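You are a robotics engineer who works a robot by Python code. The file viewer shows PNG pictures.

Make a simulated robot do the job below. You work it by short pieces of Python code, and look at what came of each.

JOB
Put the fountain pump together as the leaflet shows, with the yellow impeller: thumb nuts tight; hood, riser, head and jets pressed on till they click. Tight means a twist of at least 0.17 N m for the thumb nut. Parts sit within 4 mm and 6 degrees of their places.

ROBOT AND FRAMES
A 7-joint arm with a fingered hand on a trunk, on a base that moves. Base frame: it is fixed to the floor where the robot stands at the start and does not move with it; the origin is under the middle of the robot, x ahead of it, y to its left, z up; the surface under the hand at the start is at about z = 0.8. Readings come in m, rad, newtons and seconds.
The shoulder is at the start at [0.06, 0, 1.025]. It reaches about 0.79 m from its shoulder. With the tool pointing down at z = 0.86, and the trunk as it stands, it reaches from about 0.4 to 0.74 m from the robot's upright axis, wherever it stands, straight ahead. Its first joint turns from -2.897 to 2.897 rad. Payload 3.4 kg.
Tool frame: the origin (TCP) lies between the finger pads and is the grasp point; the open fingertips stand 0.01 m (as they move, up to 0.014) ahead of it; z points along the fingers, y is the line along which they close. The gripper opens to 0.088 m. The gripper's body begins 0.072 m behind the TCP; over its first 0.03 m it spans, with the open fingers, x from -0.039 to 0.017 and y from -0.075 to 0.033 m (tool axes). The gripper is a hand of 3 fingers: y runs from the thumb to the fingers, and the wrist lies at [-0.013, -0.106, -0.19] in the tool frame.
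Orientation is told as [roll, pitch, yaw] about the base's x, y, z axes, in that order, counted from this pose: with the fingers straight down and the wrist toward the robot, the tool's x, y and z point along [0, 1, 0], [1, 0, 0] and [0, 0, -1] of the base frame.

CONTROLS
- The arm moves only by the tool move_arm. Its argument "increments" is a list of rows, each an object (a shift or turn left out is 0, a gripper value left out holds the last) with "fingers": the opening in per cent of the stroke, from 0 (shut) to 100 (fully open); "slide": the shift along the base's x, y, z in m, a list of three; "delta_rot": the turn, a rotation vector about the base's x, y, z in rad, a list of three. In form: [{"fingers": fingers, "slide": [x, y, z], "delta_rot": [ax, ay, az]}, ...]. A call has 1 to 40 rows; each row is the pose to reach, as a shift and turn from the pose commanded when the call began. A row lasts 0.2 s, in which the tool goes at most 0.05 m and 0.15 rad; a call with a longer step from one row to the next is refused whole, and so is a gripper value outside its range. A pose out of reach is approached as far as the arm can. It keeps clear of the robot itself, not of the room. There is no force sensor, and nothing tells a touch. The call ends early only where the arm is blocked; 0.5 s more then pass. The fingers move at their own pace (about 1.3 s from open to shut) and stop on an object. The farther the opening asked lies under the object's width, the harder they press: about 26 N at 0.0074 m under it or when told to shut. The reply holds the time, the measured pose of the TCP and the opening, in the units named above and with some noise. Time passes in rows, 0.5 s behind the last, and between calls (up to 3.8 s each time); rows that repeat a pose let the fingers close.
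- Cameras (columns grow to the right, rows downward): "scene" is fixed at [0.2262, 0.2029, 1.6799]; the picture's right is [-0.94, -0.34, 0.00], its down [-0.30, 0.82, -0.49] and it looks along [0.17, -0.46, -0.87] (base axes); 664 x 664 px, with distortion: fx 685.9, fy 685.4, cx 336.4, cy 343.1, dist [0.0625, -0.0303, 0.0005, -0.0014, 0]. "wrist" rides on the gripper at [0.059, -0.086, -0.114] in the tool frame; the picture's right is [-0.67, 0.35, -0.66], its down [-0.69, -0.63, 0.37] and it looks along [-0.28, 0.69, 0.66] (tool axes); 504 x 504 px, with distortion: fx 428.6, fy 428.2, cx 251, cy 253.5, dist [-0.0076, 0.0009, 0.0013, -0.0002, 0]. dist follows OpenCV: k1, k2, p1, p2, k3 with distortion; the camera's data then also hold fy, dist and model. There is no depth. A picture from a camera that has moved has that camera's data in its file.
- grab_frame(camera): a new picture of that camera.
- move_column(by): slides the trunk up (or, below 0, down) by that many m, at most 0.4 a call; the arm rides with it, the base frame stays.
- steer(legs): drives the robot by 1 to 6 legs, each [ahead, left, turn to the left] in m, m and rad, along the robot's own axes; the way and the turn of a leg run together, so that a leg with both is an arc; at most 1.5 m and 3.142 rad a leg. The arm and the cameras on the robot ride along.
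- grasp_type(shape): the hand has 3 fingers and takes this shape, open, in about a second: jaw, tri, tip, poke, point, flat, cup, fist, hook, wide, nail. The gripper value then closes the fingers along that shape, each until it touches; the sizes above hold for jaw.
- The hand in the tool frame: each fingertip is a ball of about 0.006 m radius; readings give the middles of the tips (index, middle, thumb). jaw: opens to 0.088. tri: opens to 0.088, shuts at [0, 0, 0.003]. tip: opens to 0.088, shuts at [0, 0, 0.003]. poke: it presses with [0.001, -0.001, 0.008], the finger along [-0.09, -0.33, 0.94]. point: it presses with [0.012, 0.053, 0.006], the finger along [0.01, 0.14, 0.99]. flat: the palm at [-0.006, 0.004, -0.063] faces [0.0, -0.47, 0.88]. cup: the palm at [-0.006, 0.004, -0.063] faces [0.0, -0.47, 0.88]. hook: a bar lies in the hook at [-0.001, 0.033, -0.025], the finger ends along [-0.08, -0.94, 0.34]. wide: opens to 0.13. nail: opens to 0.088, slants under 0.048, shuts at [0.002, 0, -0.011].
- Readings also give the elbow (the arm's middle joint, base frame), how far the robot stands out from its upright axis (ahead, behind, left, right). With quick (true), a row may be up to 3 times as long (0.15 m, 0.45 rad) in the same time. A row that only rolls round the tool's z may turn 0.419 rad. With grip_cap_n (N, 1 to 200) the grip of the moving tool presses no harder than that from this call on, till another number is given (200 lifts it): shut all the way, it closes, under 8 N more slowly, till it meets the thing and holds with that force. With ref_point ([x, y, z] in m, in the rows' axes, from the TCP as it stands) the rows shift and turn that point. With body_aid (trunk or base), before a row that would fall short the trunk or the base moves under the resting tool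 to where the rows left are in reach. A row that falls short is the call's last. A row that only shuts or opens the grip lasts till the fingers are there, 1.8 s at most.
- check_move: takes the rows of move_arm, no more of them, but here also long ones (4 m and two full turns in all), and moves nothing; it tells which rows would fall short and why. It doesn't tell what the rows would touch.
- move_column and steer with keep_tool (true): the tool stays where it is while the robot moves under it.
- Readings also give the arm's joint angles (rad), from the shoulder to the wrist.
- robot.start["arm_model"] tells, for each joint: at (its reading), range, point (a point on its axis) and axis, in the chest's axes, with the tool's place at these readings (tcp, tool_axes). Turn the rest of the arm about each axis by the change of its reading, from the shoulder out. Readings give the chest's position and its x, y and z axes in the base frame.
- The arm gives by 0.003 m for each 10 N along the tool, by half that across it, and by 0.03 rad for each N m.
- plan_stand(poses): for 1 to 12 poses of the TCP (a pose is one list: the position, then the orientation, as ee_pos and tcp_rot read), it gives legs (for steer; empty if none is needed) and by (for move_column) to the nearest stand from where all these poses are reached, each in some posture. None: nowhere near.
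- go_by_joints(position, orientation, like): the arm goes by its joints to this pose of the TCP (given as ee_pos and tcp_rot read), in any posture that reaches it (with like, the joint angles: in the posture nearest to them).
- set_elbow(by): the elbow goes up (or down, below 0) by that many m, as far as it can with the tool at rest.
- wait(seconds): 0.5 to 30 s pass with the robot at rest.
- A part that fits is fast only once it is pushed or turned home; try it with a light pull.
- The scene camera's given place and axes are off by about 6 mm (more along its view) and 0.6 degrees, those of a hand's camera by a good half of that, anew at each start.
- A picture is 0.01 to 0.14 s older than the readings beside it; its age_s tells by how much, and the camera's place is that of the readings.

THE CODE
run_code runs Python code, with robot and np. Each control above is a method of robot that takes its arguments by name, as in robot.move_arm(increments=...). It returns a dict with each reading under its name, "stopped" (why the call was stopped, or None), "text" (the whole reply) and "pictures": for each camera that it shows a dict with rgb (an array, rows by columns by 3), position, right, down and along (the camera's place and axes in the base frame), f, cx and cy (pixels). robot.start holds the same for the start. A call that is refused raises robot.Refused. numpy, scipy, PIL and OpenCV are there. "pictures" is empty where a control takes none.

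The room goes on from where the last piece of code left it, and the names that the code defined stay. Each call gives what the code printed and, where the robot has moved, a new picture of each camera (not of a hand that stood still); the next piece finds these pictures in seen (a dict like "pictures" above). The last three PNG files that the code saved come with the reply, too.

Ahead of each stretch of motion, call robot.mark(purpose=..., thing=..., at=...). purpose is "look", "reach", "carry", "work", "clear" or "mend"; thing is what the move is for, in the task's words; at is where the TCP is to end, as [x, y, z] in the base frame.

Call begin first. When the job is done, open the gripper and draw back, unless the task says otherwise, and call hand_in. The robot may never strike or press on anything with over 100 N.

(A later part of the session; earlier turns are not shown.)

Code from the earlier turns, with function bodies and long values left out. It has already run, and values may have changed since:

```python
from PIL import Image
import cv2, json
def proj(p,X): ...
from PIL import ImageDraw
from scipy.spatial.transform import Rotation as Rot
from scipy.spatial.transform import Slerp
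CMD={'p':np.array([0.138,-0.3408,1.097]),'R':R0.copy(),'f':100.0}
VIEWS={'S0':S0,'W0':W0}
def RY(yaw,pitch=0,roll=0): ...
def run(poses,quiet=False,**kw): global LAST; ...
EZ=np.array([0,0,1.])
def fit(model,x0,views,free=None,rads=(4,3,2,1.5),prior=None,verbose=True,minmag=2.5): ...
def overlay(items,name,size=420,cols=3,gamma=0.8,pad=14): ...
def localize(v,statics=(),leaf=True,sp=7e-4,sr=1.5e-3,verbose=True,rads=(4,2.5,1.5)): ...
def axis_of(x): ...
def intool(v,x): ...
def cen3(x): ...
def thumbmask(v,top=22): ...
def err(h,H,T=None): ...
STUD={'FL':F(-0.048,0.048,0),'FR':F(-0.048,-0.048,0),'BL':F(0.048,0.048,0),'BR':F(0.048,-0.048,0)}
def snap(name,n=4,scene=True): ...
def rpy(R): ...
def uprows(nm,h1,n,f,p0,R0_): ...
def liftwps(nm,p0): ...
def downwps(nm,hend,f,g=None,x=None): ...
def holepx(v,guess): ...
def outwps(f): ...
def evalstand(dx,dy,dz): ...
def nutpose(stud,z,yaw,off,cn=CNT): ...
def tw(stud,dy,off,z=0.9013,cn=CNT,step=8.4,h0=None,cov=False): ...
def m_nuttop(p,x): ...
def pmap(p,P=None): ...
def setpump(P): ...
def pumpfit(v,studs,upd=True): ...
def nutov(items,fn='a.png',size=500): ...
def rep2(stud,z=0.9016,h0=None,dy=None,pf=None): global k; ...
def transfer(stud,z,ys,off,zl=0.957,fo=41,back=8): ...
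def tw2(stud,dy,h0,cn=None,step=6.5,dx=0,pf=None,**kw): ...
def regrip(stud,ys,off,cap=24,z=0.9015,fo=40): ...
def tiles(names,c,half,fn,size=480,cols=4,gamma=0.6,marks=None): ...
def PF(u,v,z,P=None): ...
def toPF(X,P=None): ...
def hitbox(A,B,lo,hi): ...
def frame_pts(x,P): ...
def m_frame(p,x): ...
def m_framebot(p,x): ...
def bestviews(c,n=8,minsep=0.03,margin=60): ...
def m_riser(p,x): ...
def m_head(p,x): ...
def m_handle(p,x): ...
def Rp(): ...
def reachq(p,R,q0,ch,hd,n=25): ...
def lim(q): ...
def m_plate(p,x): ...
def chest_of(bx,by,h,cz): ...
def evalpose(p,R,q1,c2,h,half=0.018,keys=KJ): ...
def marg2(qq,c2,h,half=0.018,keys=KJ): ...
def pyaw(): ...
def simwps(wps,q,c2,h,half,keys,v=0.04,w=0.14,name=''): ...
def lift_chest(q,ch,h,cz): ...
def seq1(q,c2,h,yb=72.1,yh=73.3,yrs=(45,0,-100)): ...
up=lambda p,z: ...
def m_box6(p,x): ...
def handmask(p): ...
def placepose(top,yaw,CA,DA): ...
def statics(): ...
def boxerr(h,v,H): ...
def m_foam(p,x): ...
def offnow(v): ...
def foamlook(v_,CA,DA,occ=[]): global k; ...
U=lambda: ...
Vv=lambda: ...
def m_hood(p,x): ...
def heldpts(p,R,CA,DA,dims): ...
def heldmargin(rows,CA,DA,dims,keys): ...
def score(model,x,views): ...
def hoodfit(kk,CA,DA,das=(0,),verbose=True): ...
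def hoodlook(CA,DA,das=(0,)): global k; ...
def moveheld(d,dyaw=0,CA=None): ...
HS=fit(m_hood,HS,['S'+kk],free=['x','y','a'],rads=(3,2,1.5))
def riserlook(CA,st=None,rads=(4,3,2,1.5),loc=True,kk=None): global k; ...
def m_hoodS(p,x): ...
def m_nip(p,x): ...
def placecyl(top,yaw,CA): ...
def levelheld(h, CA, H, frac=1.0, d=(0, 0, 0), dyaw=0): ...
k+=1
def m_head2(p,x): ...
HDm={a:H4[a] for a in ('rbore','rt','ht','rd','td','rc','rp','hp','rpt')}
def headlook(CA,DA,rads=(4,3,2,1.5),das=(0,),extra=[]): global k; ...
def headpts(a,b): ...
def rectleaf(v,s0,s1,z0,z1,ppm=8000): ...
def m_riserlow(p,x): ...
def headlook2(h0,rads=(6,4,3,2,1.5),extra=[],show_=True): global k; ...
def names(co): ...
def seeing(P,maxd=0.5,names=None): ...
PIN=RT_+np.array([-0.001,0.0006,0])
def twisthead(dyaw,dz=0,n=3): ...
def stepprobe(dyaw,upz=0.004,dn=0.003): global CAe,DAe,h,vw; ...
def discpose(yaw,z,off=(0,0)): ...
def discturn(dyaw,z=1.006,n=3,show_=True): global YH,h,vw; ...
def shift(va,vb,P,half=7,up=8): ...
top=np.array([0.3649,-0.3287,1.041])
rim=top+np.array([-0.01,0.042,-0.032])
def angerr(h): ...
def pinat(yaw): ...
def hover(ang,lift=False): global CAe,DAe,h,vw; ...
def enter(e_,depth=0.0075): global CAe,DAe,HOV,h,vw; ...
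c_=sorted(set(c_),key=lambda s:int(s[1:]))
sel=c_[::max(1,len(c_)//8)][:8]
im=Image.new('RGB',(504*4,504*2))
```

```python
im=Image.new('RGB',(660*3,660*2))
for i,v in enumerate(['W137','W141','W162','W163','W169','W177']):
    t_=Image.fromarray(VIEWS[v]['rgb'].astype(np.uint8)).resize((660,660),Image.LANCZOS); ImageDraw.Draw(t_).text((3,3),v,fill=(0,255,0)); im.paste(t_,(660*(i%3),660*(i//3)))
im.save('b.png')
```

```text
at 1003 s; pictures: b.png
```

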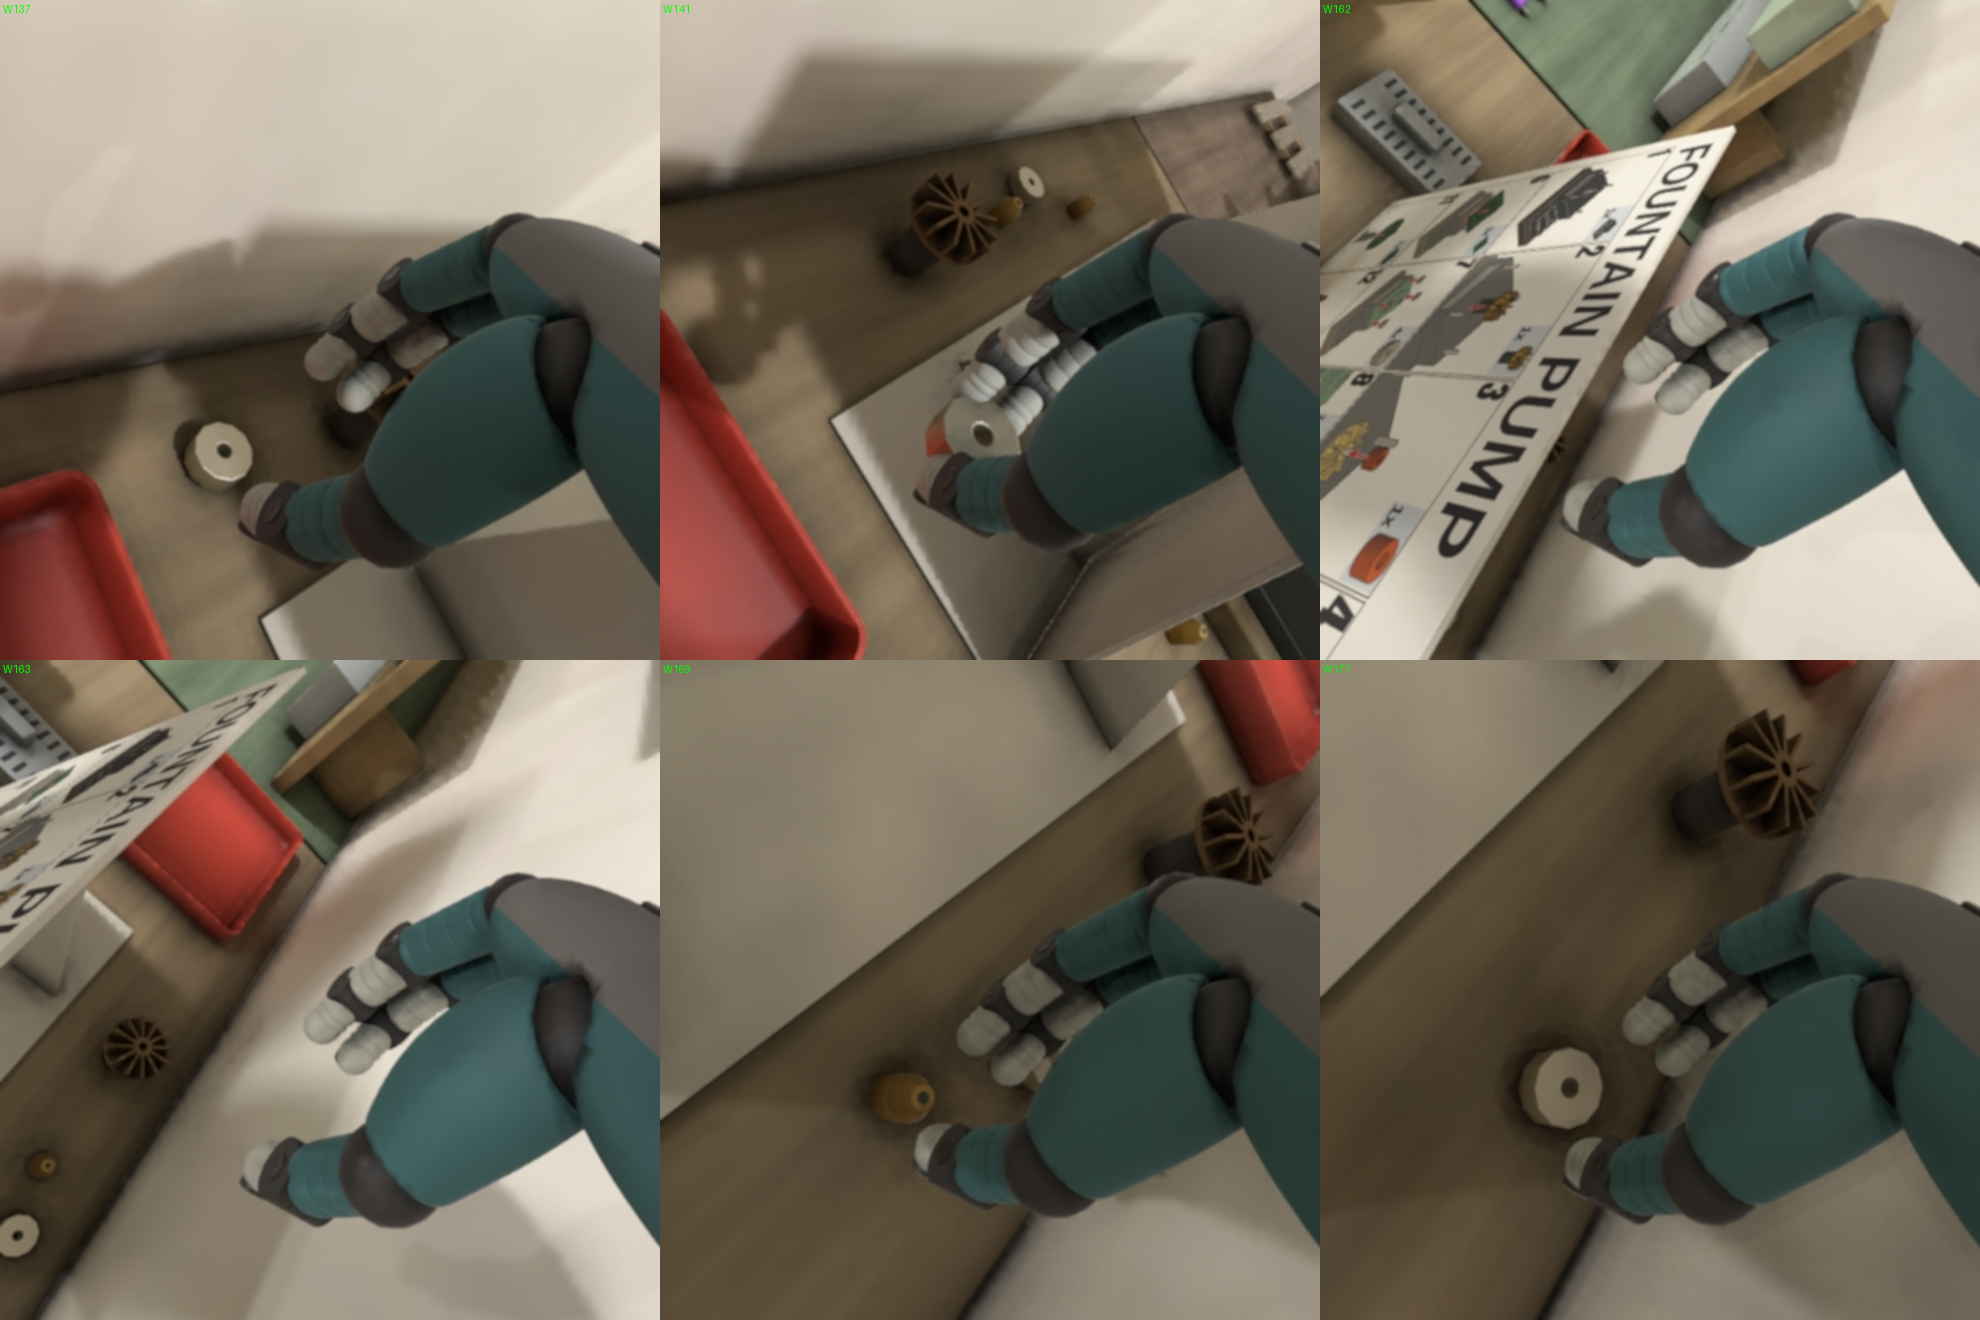

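```python
robot.mark(purpose='mend',thing='head',at=[0.364,-0.327,1.042])
pc=CMD['p'].copy(); Rc=CMD['R']; hfree=HOV['pose']
poses=[(np.r_[pc[:2],hfree[0][2]+dz],Rc,0) for dz in (-0.005,0.001,0.010)]
bt=HOV['CA'][0]-HOV['CA'][1]*0.056; b=hfree[0]+hfree[1]@bt; dy=(0-HOV['ang']+30)%60-30; print(dy)
for fr,dz in ((0.2,0.020),(0.5,0.024),(0.8,0.018),(1.0,0.009),(1.0,0.003),(1.0,0.0005)):
    Rr=Rot.from_rotvec(EZ*np.radians(dy*fr)).as_matrix()@hfree[1]; poses.append((b+EZ*dz-Rr@bt,Rr,0))
r=run(poses,grip_cap_n=11); CAe=HOV['CA']; DAe=HOV['DA']
h,CAe,DAe,vw=headlook(CAe,DAe,rads=(6,4,3,2,1.5),das=(-3,0,3)); e_=err(h,0.056,pinat(70))
```

```text
11.375223007078148
t 1005.4 ee [0.3619, -0.3263, 1.0451] rot [-0.2 -3.  74. ] w 0.0093 cmd [ 0.3637 -0.3286  1.0431] stopped None q [0.435, 0.391, -0.398, 1.33, 0.71, 1.869, -2.178]
W313 leaf 19 edges 59 med 0.34 corr [ 0.4  0.7  1.  -0.9  1.   2. ] sd [0.26 0.21 0.14] tool [ 0.3627 -0.3277  1.0446] tool-cmd mm [-1.   0.9  1.5] deg [-0.01 -0.19  0.18]
score 149 in tool [ -3.3   1.1 -13.9] [-0.013  0.054 -0.998] da -53.47 angle err 3.19 tips [[5.8, 8.0, 3.3], [-10.0, 9.9, 2.3], [-0.8, -11.3, 1.7]]
top err mm [0.66 0.99] z 1.0585 | bottom err mm [0.05 0.87] z 1.0025 tilt deg [0.6 0.1]
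at 1005 s; pictures: scene, wrist, a.png
```

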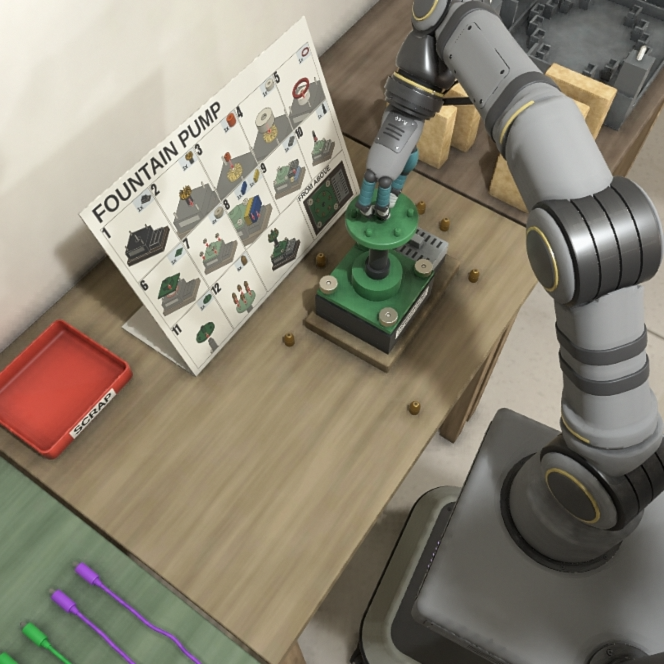

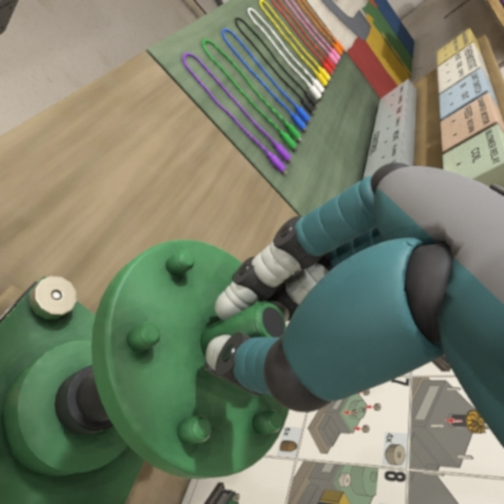

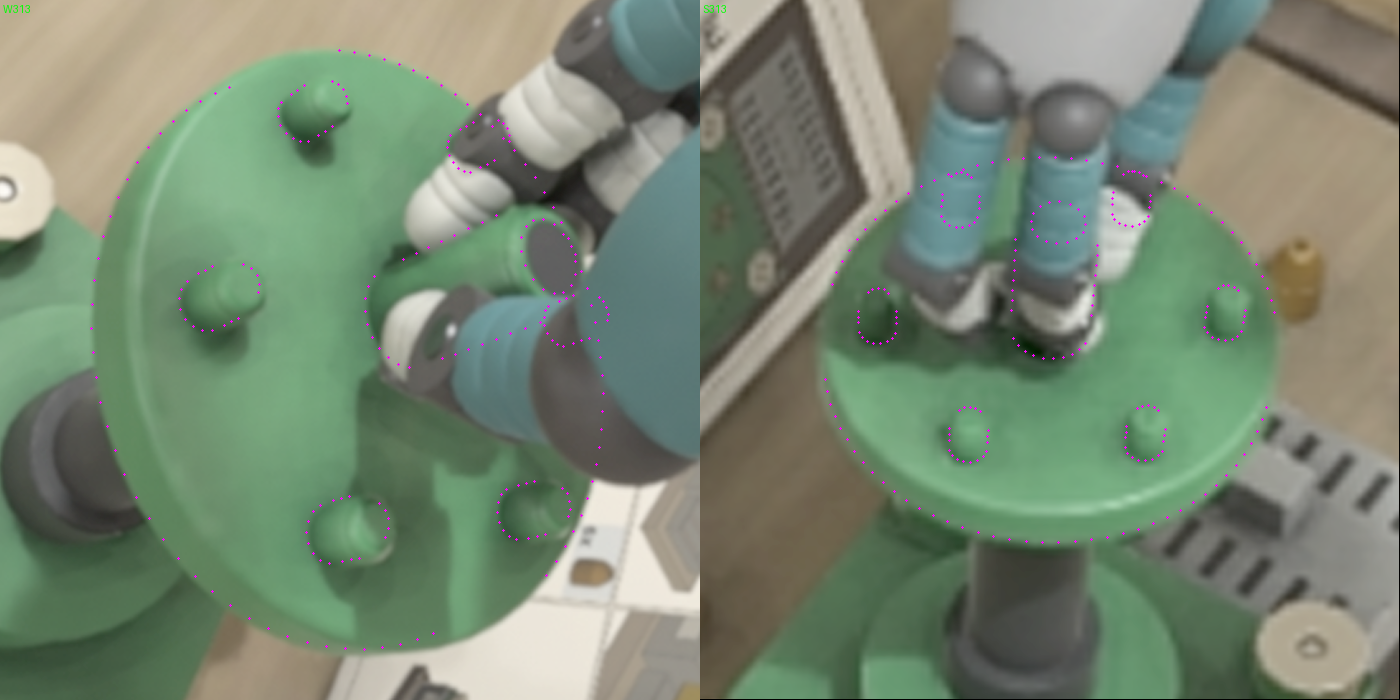

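```python
robot.mark(purpose='work',thing='head',at=[0.363,-0.328,1.018])
p1_,R1_=levelheld(h,CAe,0.056,1.0,d=(-1.15*e_[0],-1.15*e_[1],0),dyaw=-3.0); print(p1_,np.degrees(rpy(R1_)))
Rl=RY(71.2,0.3,0.4); pe=np.array([0.3636,-0.3305,0])
sl=Slerp([0,1],Rot.from_matrix([R1_,Rl]))
poses=[(p1_-EZ*0.001,R1_,0),(p1_-EZ*0.003,R1_,0),(p1_-EZ*0.007,R1_,0),(p1_-EZ*0.011,R1_,0)]
zs=[1.028,1.024,1.020,1.016,1.012,1.008,1.005,1.003,1.003,1.003]
for i,z in enumerate(zs):
    f_=min(1,(i+1)/6); poses.append((np.r_[(p1_*(1-f_)+pe*f_)[:2],z],sl(min(1,(i+1)/4)).as_matrix(),0))
r=run(poses)
print('F',(r['ee_pos'][2]-CMD['p'][2])/0.0003, r['fingertips'])
h,vw=headlook2(dict(h,z=1.042,a=h['a']-np.radians(3)))
```

```text
[ 0.3633 -0.3296  1.0431] [-0.5421 -3.0766 70.9598]
t 1008.2 ee [0.3608, -0.3274, 1.0186] rot [-0.2  0.  71.1] w 0.0128 cmd [ 0.3636 -0.3305  1.003 ] stopped None q [0.407, 0.363, -0.401, 1.44, 0.67, 1.74, -2.176]
F 52.0000000000002 [[0.0039, 0.0056, 0.0017], [-0.0093, 0.0103, 0.0024], [0.0003, -0.0103, 0.0013]]
W314 leaf 19 edges 54 med 0.46 corr [ 0.2  0.3  0.7 -1.   1.2  1.3] sd [0.25 0.21 0.15] tool [ 0.3616 -0.3276  1.0182] tool-cmd mm [-2.   2.9 15.2] deg [-0.05 -0.57 -0.  ]
score 139 in tool [ -3.7   0.1 -21.1] angle err 1.02
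top err mm [-0.82  0.66] z 1.0394 | bottom err mm [-0.63  0.33] z 0.9834 tilt deg [-0.2  0.3]
at 1008 s; pictures: scene, wrist, a.png
```

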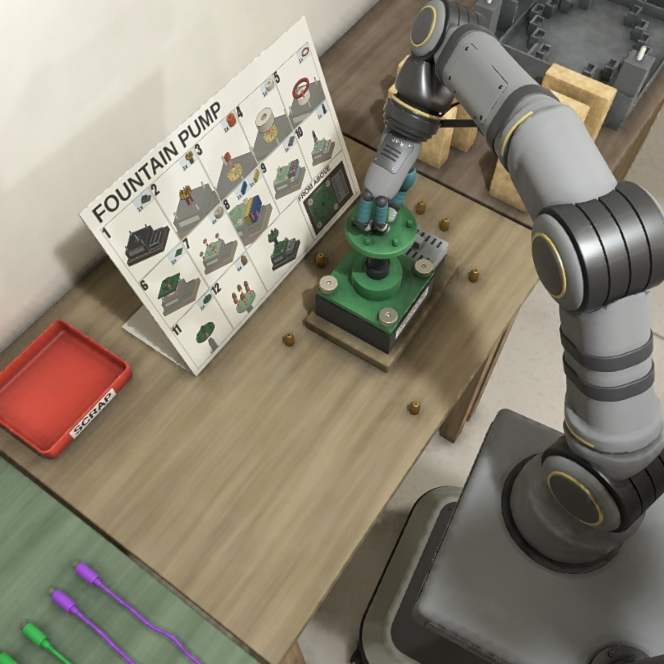

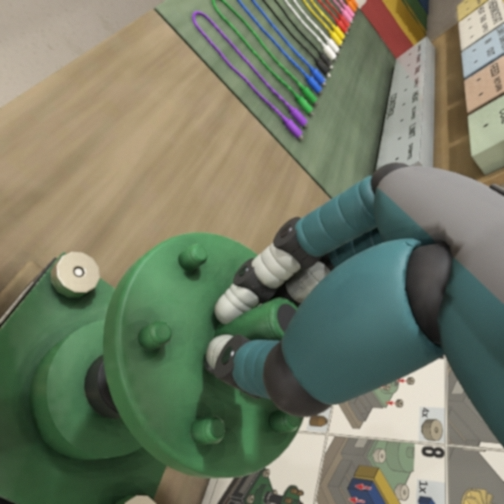

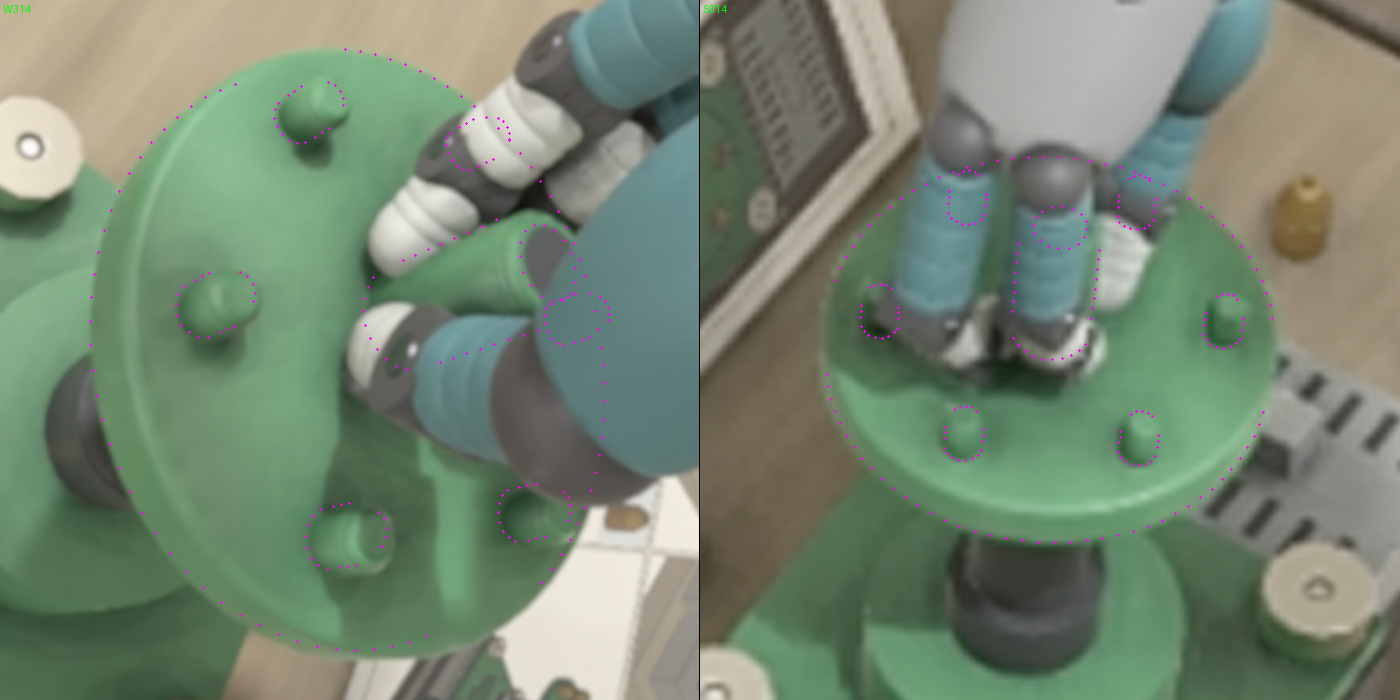

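```python
rimL=top+np.array([0.040,0.016,-0.033]); rimR=top+np.array([-0.042,-0.008,-0.033])
for v in ['S314','S287','S289','S290','S292','S273','S268']:
    print(v,'near rim',shift('S298',v,rim,9,16),'left',shift('S298',v,top+np.array([0.02,0.038,-0.036]),6,16),'right',shift('S298',v,top+np.array([-0.036,0.024,-0.036]),6,16),'riser foot',shift('S298',v,np.array([0.3655,-0.3288,0.917]),16,16))
tiles(['S298','S287','S273','S314'],top-EZ*0.05,0.06,'a.png',size=480,cols=4,gamma=0.7,marks=np.array([rim,top+np.array([-0.01,0.042,-0.042])]))
```

```text
S314 near rim (array([0.31, 0.25]), 0.991) left (array([0.06, 0.25]), 0.983) right (array([-0.06,  0.12]), 0.881) riser foot (array([0.12, 0.06]), 0.995)
S287 near rim (array([-0.44,  0.31]), 0.984) left (array([0.38, 0.94]), 0.935) right (array([-0.06,  0.12]), 0.865) riser foot (array([0.19, 0.12]), 0.99)
S289 near rim (array([-0.81,  0.12]), 0.989) left (array([4.  , 3.31]), 0.927) right (array([-0.12,  0.06]), 0.864) riser foot (array([0., 0.]), 0.998)
S290 near rim (array([-2.06,  0.  ]), 0.971) left (array([2.69, 2.25]), 0.951) right (array([-0.25,  0.12]), 0.881) riser foot (array([0., 0.]), 0.999)
S292 near rim (array([0.25, 0.25]), 0.945) left (array([0.5 , 0.25]), 0.987) right (array([-0.12,  0.06]), 0.962) riser foot (array([0., 0.]), 0.999)
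S273 near rim (array([-0.19,  0.19]), 0.995) left (array([-0.44,  0.06]), 0.994) right (array([0.06, 0.  ]), 0.972) riser foot (array([0.  , 0.12]), 0.995)
S268 near rim (array([-0.19,  0.06]), 0.997) left (array([-0.5 , -0.19]), 0.993) right (array([0.06, 0.  ]), 0.951) riser foot (array([0.  , 0.06]), 0.997)
at 1008 s; pictures: a.png
```

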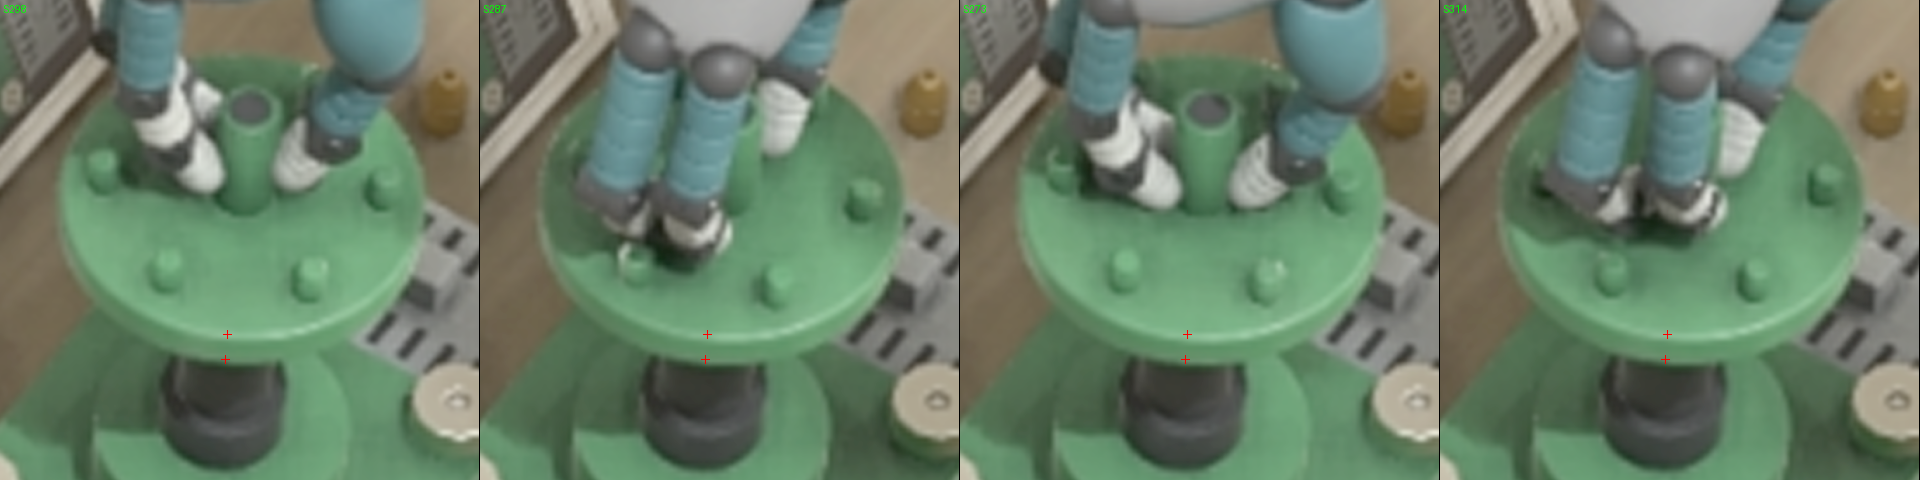

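```python
robot.mark(purpose='work',thing='head',at=[0.363,-0.331,1.019])
Rc=CMD['R']
r=run([(np.array([0.3635,-0.3302,1.009]),Rc,0),(np.array([0.3633,-0.3298,1.015]),Rc,0),(np.array([0.3632,-0.3296,1.0195]),Rc,0)]); print(r['fingertips'])
h,vw=headlook2(dict(h,z=1.042),show_=False); vA='S'+vw[1:]
pc=CMD['p'].copy()
r=run([(pc+np.array([0.0003,-0.0017,0]),Rc,0),(pc+np.array([0.0006,-0.0033,0]),Rc,0),(pc+np.array([0.0008,-0.0046,0]),Rc,0)]); print(r['fingertips'])
h,vw=headlook2(dict(h,z=1.042)); vB='S'+vw[1:]
for v in ['S314',vB]: print(v,'near rim',shift(vA,v,rim,9,16),'riser foot',shift(vA,v,np.array([0.3655,-0.3288,0.917]),16,16))
```

```text
t 1009.2 ee [0.3616, -0.3279, 1.0207] rot [ 0.3  0.2 71. ] w 0.0111 cmd [ 0.3632 -0.3296  1.0195] stopped None q [0.41, 0.363, -0.398, 1.428, 0.668, 1.754, -2.166]
[[0.0066, 0.0064, 0.0029], [-0.0094, 0.0106, 0.0032], [-0.0002, -0.0089, 0.0002]]
W315 leaf 20 edges 58 med 0.39 corr [ 0.1  0.5  0.3 -0.8  0.1  1.9] sd [0.25 0.21 0.15] tool [ 0.362  -0.3285  1.0202] tool-cmd mm [-1.2  1.1  0.7] deg [ 0.11 -0.12 -0.07]
score 142 in tool [ -3.5   0.4 -19.6] angle err 0.6
top err mm [-0.43  0.07] z 1.0398 | bottom err mm [-0.65 -0.76] z 0.9838 tilt deg [0.2 0.9]
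t 1010.1 ee [0.362, -0.3291, 1.0219] rot [ 0.4 -0.1 71.2] w 0.0085 cmd [ 0.364  -0.3342  1.0195] stopped None q [0.417, 0.375, -0.398, 1.412, 0.67, 1.765, -2.169]
[[0.0059, 0.0081, 0.0029], [-0.0103, 0.0124, 0.0036], [-0.0004, -0.0092, 0.0019]]
W316 leaf 20 edges 59 med 0.37 corr [-0.2  0.3  1.  -0.4  0.3  0.2] sd [0.25 0.21 0.14] tool [ 0.3621 -0.33    1.0208] tool-cmd mm [-1.9  4.2  1.3] deg [ 0.3  -0.07  0.08]
score 132 in tool [ -3.3   1.6 -18.6] angle err 0.59
top err mm [-0.1  -0.33] z 1.0394 | bottom err mm [-0.44 -0.94] z 0.9834 tilt deg [0.3 0.6]
S314 near rim (array([0.12, 0.25]), 0.996) riser foot (array([0.06, 0.19]), 0.996)
S316 near rim (array([ 0.06, -0.25]), 0.997) riser foot (array([ 0.  , -0.12]), 0.997)
at 1010 s; pictures: scene, wrist, a.png
```

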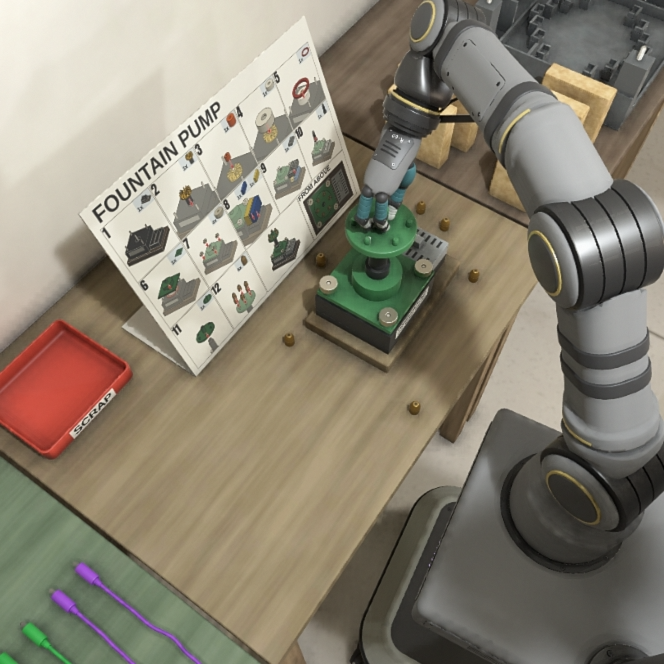

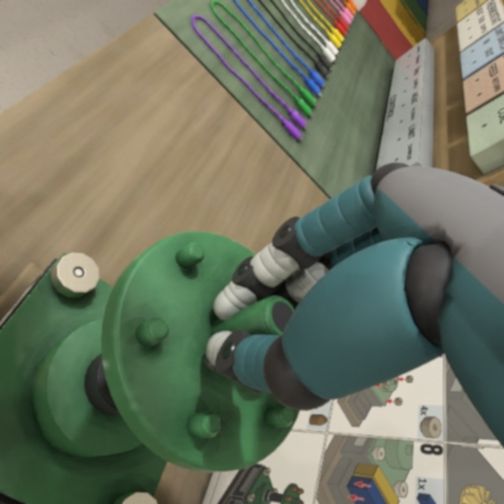

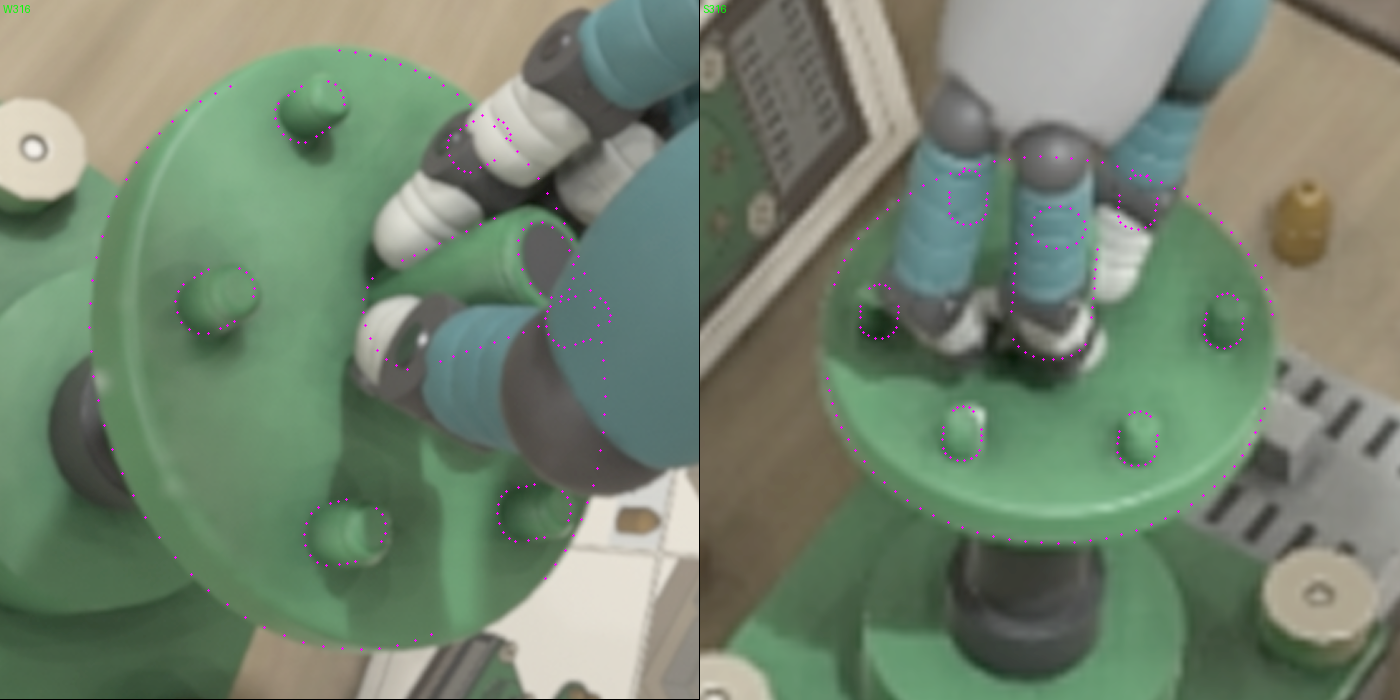

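```python
robot.mark(purpose='work',thing='head',at=[0.362,-0.329,1.021])
cc=np.array([0.3632,-0.3296,1.0245]); dd=np.array([0.0006,-0.0028,0])
poses=[(cc+dd-EZ*0.002,Rc,0),(cc+dd,Rc,0)]
for s_ in (-1,-1,1,1):
    poses.append((cc+s_*dd,Rc,0))
r=run(poses)
print('F',(r['ee_pos'][2]-CMD['p'][2])/0.0003, r['fingertips'])
h,vw=headlook2(dict(h,z=1.042)); vB='S'+vw[1:]
print('near rim',shift(vA,vB,rim,9,16),'riser foot',shift(vA,vB,np.array([0.3655,-0.3288,0.917]),16,16))
```

```text
t 1011.5 ee [0.3613, -0.3271, 1.0239] rot [ 0.5  0.1 71. ] w 0.0082 cmd [ 0.3638 -0.3324  1.0245] stopped None q [0.414, 0.37, -0.396, 1.41, 0.668, 1.766, -2.161]
F -1.99999999999978 [[0.006, 0.0056, 0.0024], [-0.0094, 0.0106, 0.0026], [0.0001, -0.0113, 0.0014]]
W317 leaf 21 edges 55 med 0.47 corr [-0.2  1.7  1.   0.1  1.2  1.3] sd [0.25 0.21 0.15] tool [ 0.3628 -0.3292  1.0225] tool-cmd mm [-1.   3.2 -2. ] deg [ 0.16  0.11 -0.04]
score 150 in tool [ -4.1  -0.2 -17.1] angle err 1.11
top err mm [ 0.79 -1.4 ] z 1.0396 | bottom err mm [-0.36 -0.33] z 0.9837 tilt deg [ 1.2 -1.1]
near rim (array([-0.38, -1.25]), 0.987) riser foot (array([-0.06, -0.69]), 0.972)
at 1012 s; pictures: scene, wrist, a.png
```

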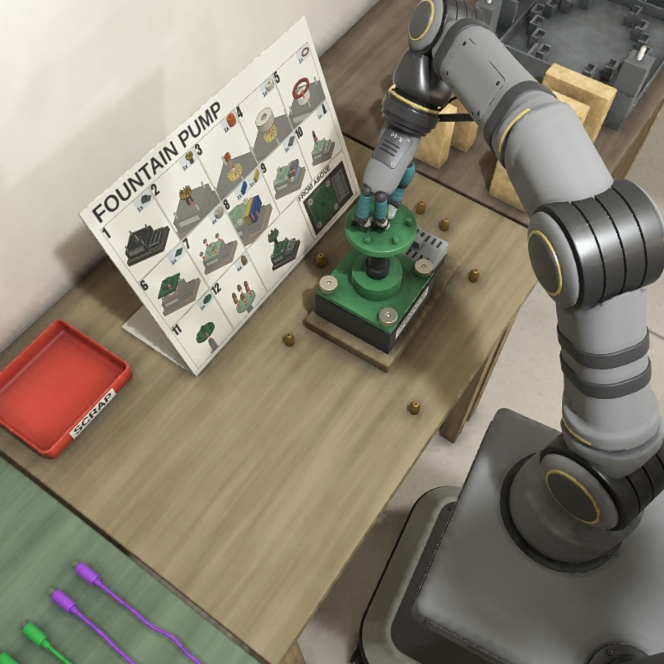

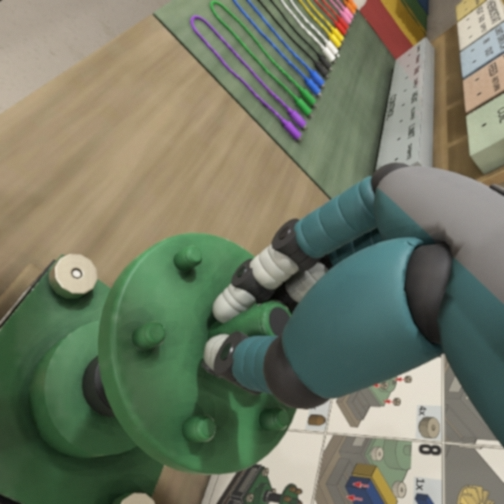

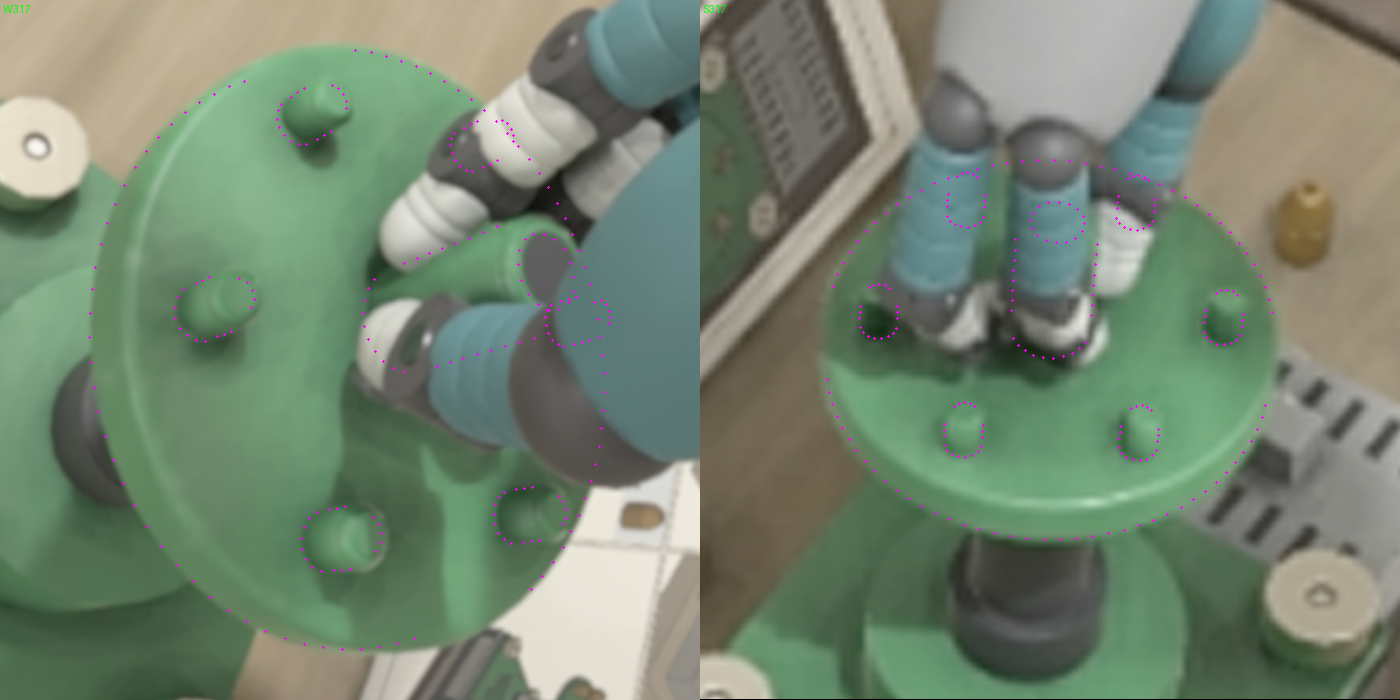

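```python
footP=np.array([0.3615,-0.313,0.9141])
for v in ['S314','S316','S317']:
    print(v,'near rim',shift(vA,v,rim,7,16),'foot',shift(vA,v,footP,7,16),'nutFL',shift(vA,v,np.r_[STUD['FL'][:2],0.9017],10,16),'nutBL',shift(vA,v,np.r_[STUD['BL'][:2],0.9017],10,16))
```

```text
S314 near rim (array([0.56, 0.31]), 0.994) foot (array([0., 0.]), 0.999) nutFL (array([0., 0.]), 0.999) nutBL (array([0., 0.]), 1.0)
S316 near rim (array([ 0.56, -0.19]), 0.997) foot (array([0., 0.]), 1.0) nutFL (array([0., 0.]), 0.999) nutBL (array([0., 0.]), 1.0)
S317 near rim (array([-0.75, -1.25]), 0.983) foot (array([0., 0.]), 0.999) nutFL (array([0., 0.]), 0.999) nutBL (array([0., 0.]), 1.0)
at 1012 s; pictures: none, as the robot has not moved
```

```python
robot.mark(purpose='mend',thing='head',at=[0.364,-0.328,1.06])
poses=[(np.array([0.3634,-0.3300,1.0235]),CMD['R'],22)]
for yaw,z in [(67,1.0245),(60,1.0255),(53,1.026),(48.5,1.026)]:
    Rr=RY(yaw); poses.append((np.array([0.3662,-0.3300,z])-Rr@np.array([-0.002,0,0]),Rr,22))
cc=np.r_[poses[-1][0][:2],0]; Rc=Rr
poses+=[(cc+EZ*1.026,Rc,0),(cc+EZ*1.028,Rc,0)]
N_=14
for i in range(N_):
    a_=2*np.pi*(i+1)/6; rr=0.003*min(1,(i+1)/2,(N_-i)/2)
    poses.append((cc+np.array([rr*np.cos(a_),rr*np.sin(a_),1.0305+0.0075*(i+1)/N_]),Rc,0))
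r=run(poses,grip_cap_n=13,quiet=True); F_=(r['ee_pos'][2]-CMD['p'][2])/0.0003; print('F',F_,r['fingertips'])
if F_>-14:
    r=run([(cc+EZ*z,Rc,0) for z in (1.041,1.046,1.053,1.060,1.064)])
    CAe=(np.array([-0.002,0.0003,-0.0145]),np.array([-0.02,0.03,-1.])); DAe=h['a']-np.radians(48.5)
    h,CAe,DAe,vw=headlook(CAe,DAe,rads=(9,6,4,3,2,1.5),das=(-4,0,4)); e_=err(h,0.056,pinat(48))
```

```text
F -10.333333333333677 [[0.0049, -0.0002, 0.0003], [-0.009, 0.0114, 0.0038], [0.0011, -0.0079, 0.0018]]
t 1018.4 ee [0.3625, -0.3254, 1.0647] rot [ 0.   0.  48.5] w 0.0 cmd [ 0.3647 -0.3287  1.064 ] stopped None q [0.384, 0.192, -0.433, 1.506, 0.712, 1.607, -1.803]
W318 leaf 17 edges 42 med 0.24 corr [ 0.4  0.8  0.5  0.2 -0.   1. ] sd [0.28 0.22 0.14] tool [ 0.3639 -0.3271  1.0642] tool-cmd mm [-0.8  1.5  0.2] deg [-0.03 -0.03  0.06]
score 72 in tool [-0.4 -3.  -9.3] [ 0.098 -0.076 -0.992] da -34.29 angle err -3.21 tips [[5.5, 2.6, 4.2], [-9.1, 3.5, 3.3], [-1.3, -4.9, 3.4]]
top err mm [-3.1  -0.44] z 1.0735 | bottom err mm [ 3.9 -0.9] z 1.0179 tilt deg [-7.2  0.5]
at 1018 s; pictures: scene, wrist, a.png
```

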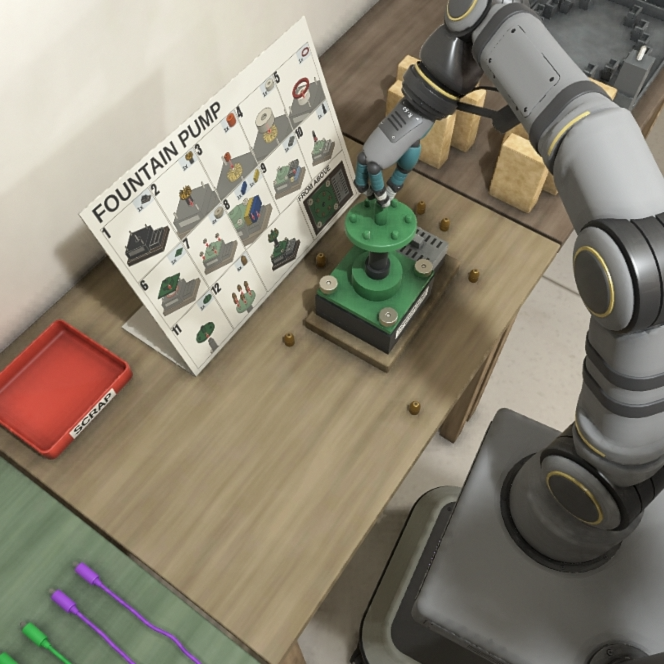

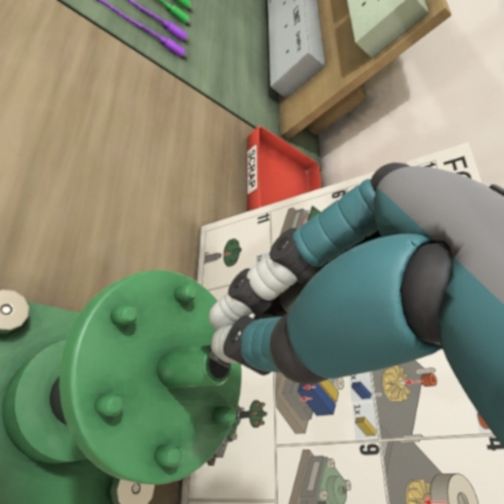

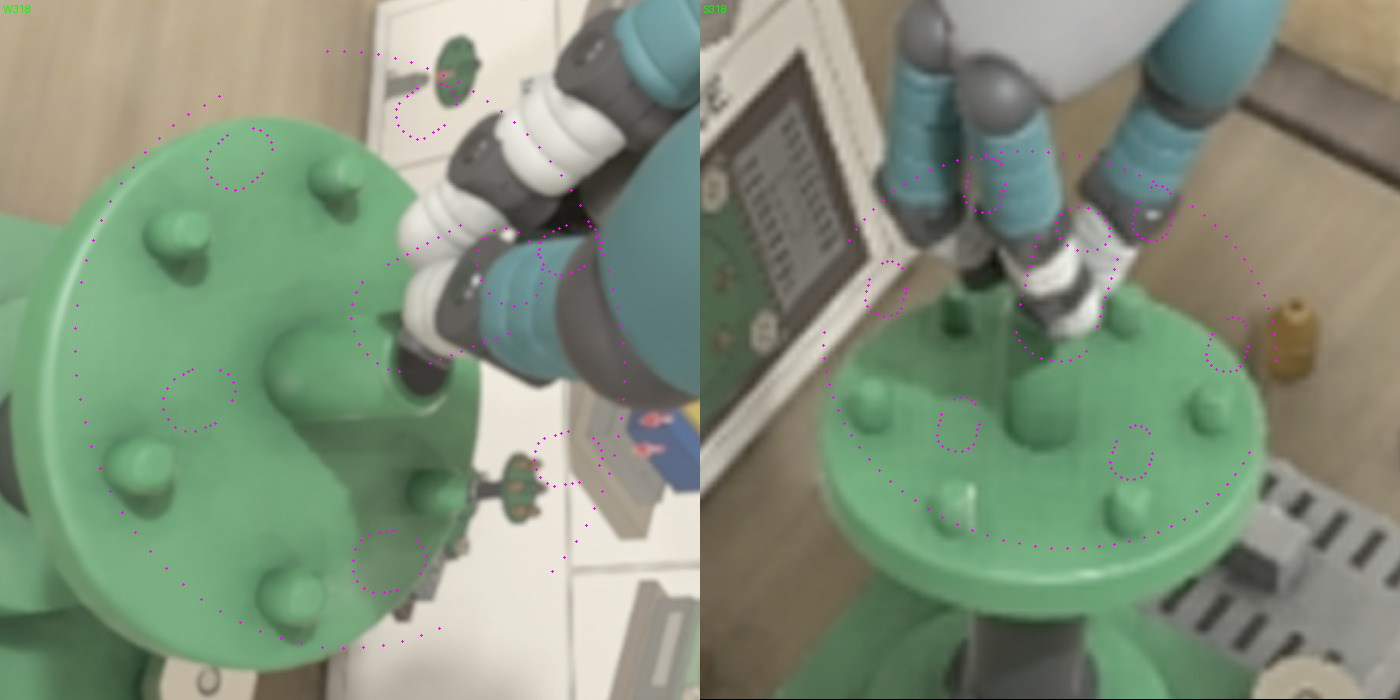

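```python
def headfit(kk,h0,zs=(1.041,1.044,1.047,1.050),tl=((0,0),(0,-0.06),(0.04,-0.04),(-0.04,-0.04))):
    vs=['W%d'%kk,'S%d'%kk]; best=None
    for z in zs:
        for tx,ty in tl:
            x=dict(h0,x=0.3650+0.056*tx,y=-0.3289+0.056*ty,z=z,tx=tx,ty=ty)
            x=fit(m_head2,x,vs,free=['x','y','z','tx','ty','a'],rads=(6,4,3,2,1.5),prior={'z':(z,0.003),'tx':(tx,0.05),'ty':(ty,0.05)},minmag=1.5,verbose=False); s=score(m_head2,x,vs)
            if best is None or s>best[0]: best=(s,x)
    h=best[1]; print('score',round(best[0]),'angle err',round(angerr(h),2)); err(h,0.056,PIN); overlay([(vs[0],m_head2,h),(vs[1],m_head2,h)],'a.png',size=700,gamma=0.7,pad=20); return h
h=headfit(318,dict(HDm,a=np.radians(pyaw()+90)))
```

```text
score 195 angle err 0.8
top err mm [ 4.73 -7.33] z 1.0423 | bottom err mm [ 0.48 -0.  ] z 0.987 tilt deg [ 4.4 -7.6]
at 1018 s; pictures: a.png
```

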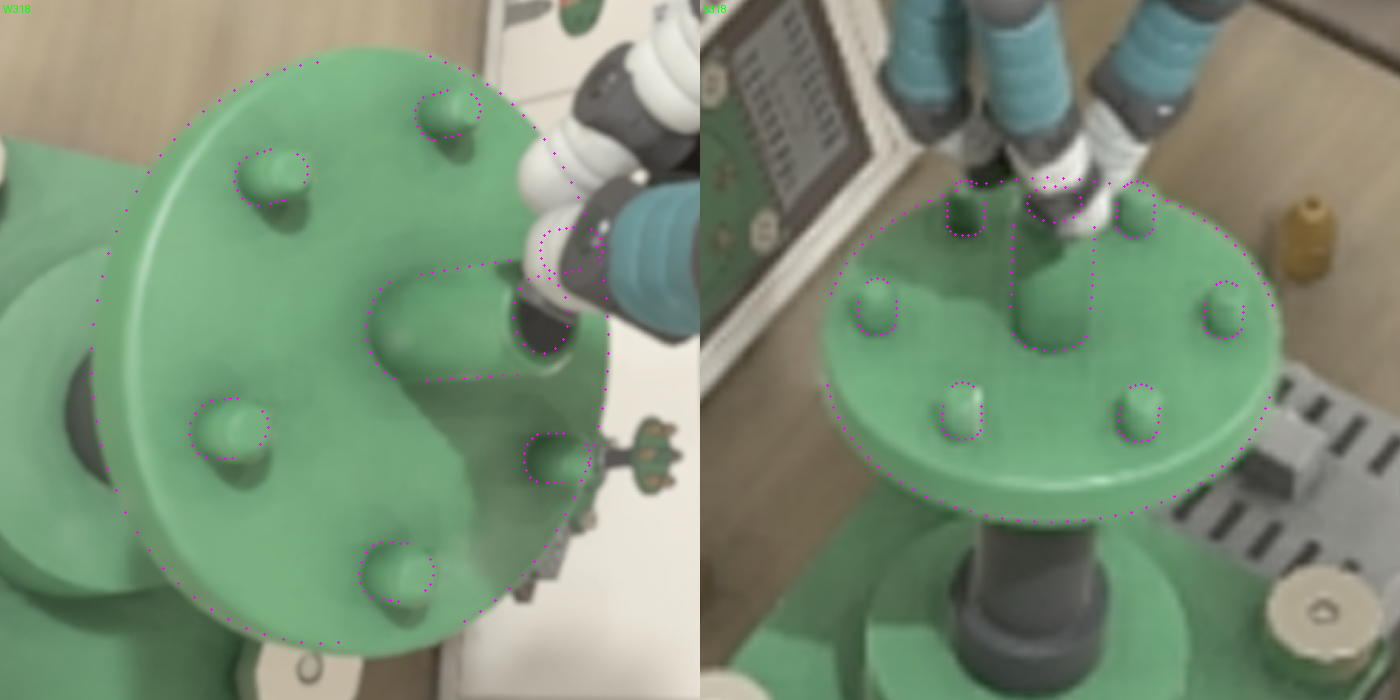

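```python
robot.mark(purpose='mend',thing='head',at=[0.3698,-0.3353,1.028])
Rc=RY(48.5)
r=run([(np.array([0.3675,-0.332,1.063]),Rc,30),(np.array([0.3708,-0.3368,1.060]),Rc,30),(np.array([0.3712,-0.3373,1.052]),Rc,30),(np.array([0.3710,-0.3370,1.040]),Rc,30),(np.array([0.3706,-0.3365,1.031]),Rc,30),(np.array([0.3706,-0.3365,1.028]),Rc,30)])
kk=str(k); k+=1; snap(kk); v='W'+kk; thumbmask(v,22); p=VIEWS[v]; M0=p['mask'].copy()
hull=cv2.convexHull(np.clip(proj(p,np.array([cen3(h)-axis_of(h)*hh+rr*np.array([np.cos(t),np.sin(t),0]) for hh,rr in ((0,0.01),(0.022,0.05),(0.05,0.05)) for t in np.linspace(0,6.28,20)])),-2000,2000).astype(np.int32)); cv2.fillConvexPoly(p['mask'],hull,1)
localize(v,statics()+[(m_hoodS,HS)],sp=5e-4,sr=1e-3); p['mask']=M0
h=fit(m_head2,h,[v,'S'+kk],free=['x','y','z','tx','ty','a'],rads=(4,3,2,1.5),minmag=1.5,verbose=False); err(h,0.056,PIN)
CAe=intool(v,h); print('tube at tip level, tool',np.round(1000*(CAe[0]+CAe[1]*(0.003-CAe[0][2])/CAe[1][2]),1), r['fingertips'])
overlay([(v,m_head2,h),('S'+kk,m_head2,h)],'a.png',size=700,gamma=0.7,pad=20); vw=v
```

```text
t 1020.0 ee [0.3696, -0.3358, 1.0284] rot [ 0.  -0.1 48.5] w 0.0257 cmd [ 0.3706 -0.3365  1.028 ] stopped None q [0.398, 0.248, -0.428, 1.557, 0.733, 1.536, -1.876]
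W319 leaf 12 edges 51 med 0.38 corr [ 0.1  0.2  0.7 -0.5  1.3  0.8] sd [0.25 0.21 0.14] tool [ 0.3705 -0.3361  1.028 ] tool-cmd mm [-0.1  0.4 -0. ] deg [ 0.03 -0.    0.06]
top err mm [ 4.72 -7.35] z 1.0425 | bottom err mm [ 0.36 -0.09] z 0.9871 tilt deg [ 4.5 -7.5]
tube at tip level, tool [3.2 0.4 3. ] [[0.0056, 0.0193, 0.0044], [-0.0093, 0.019, 0.0033], [-0.0001, -0.0204, 0.0015]]
at 1020 s; pictures: scene, wrist, a.png
```

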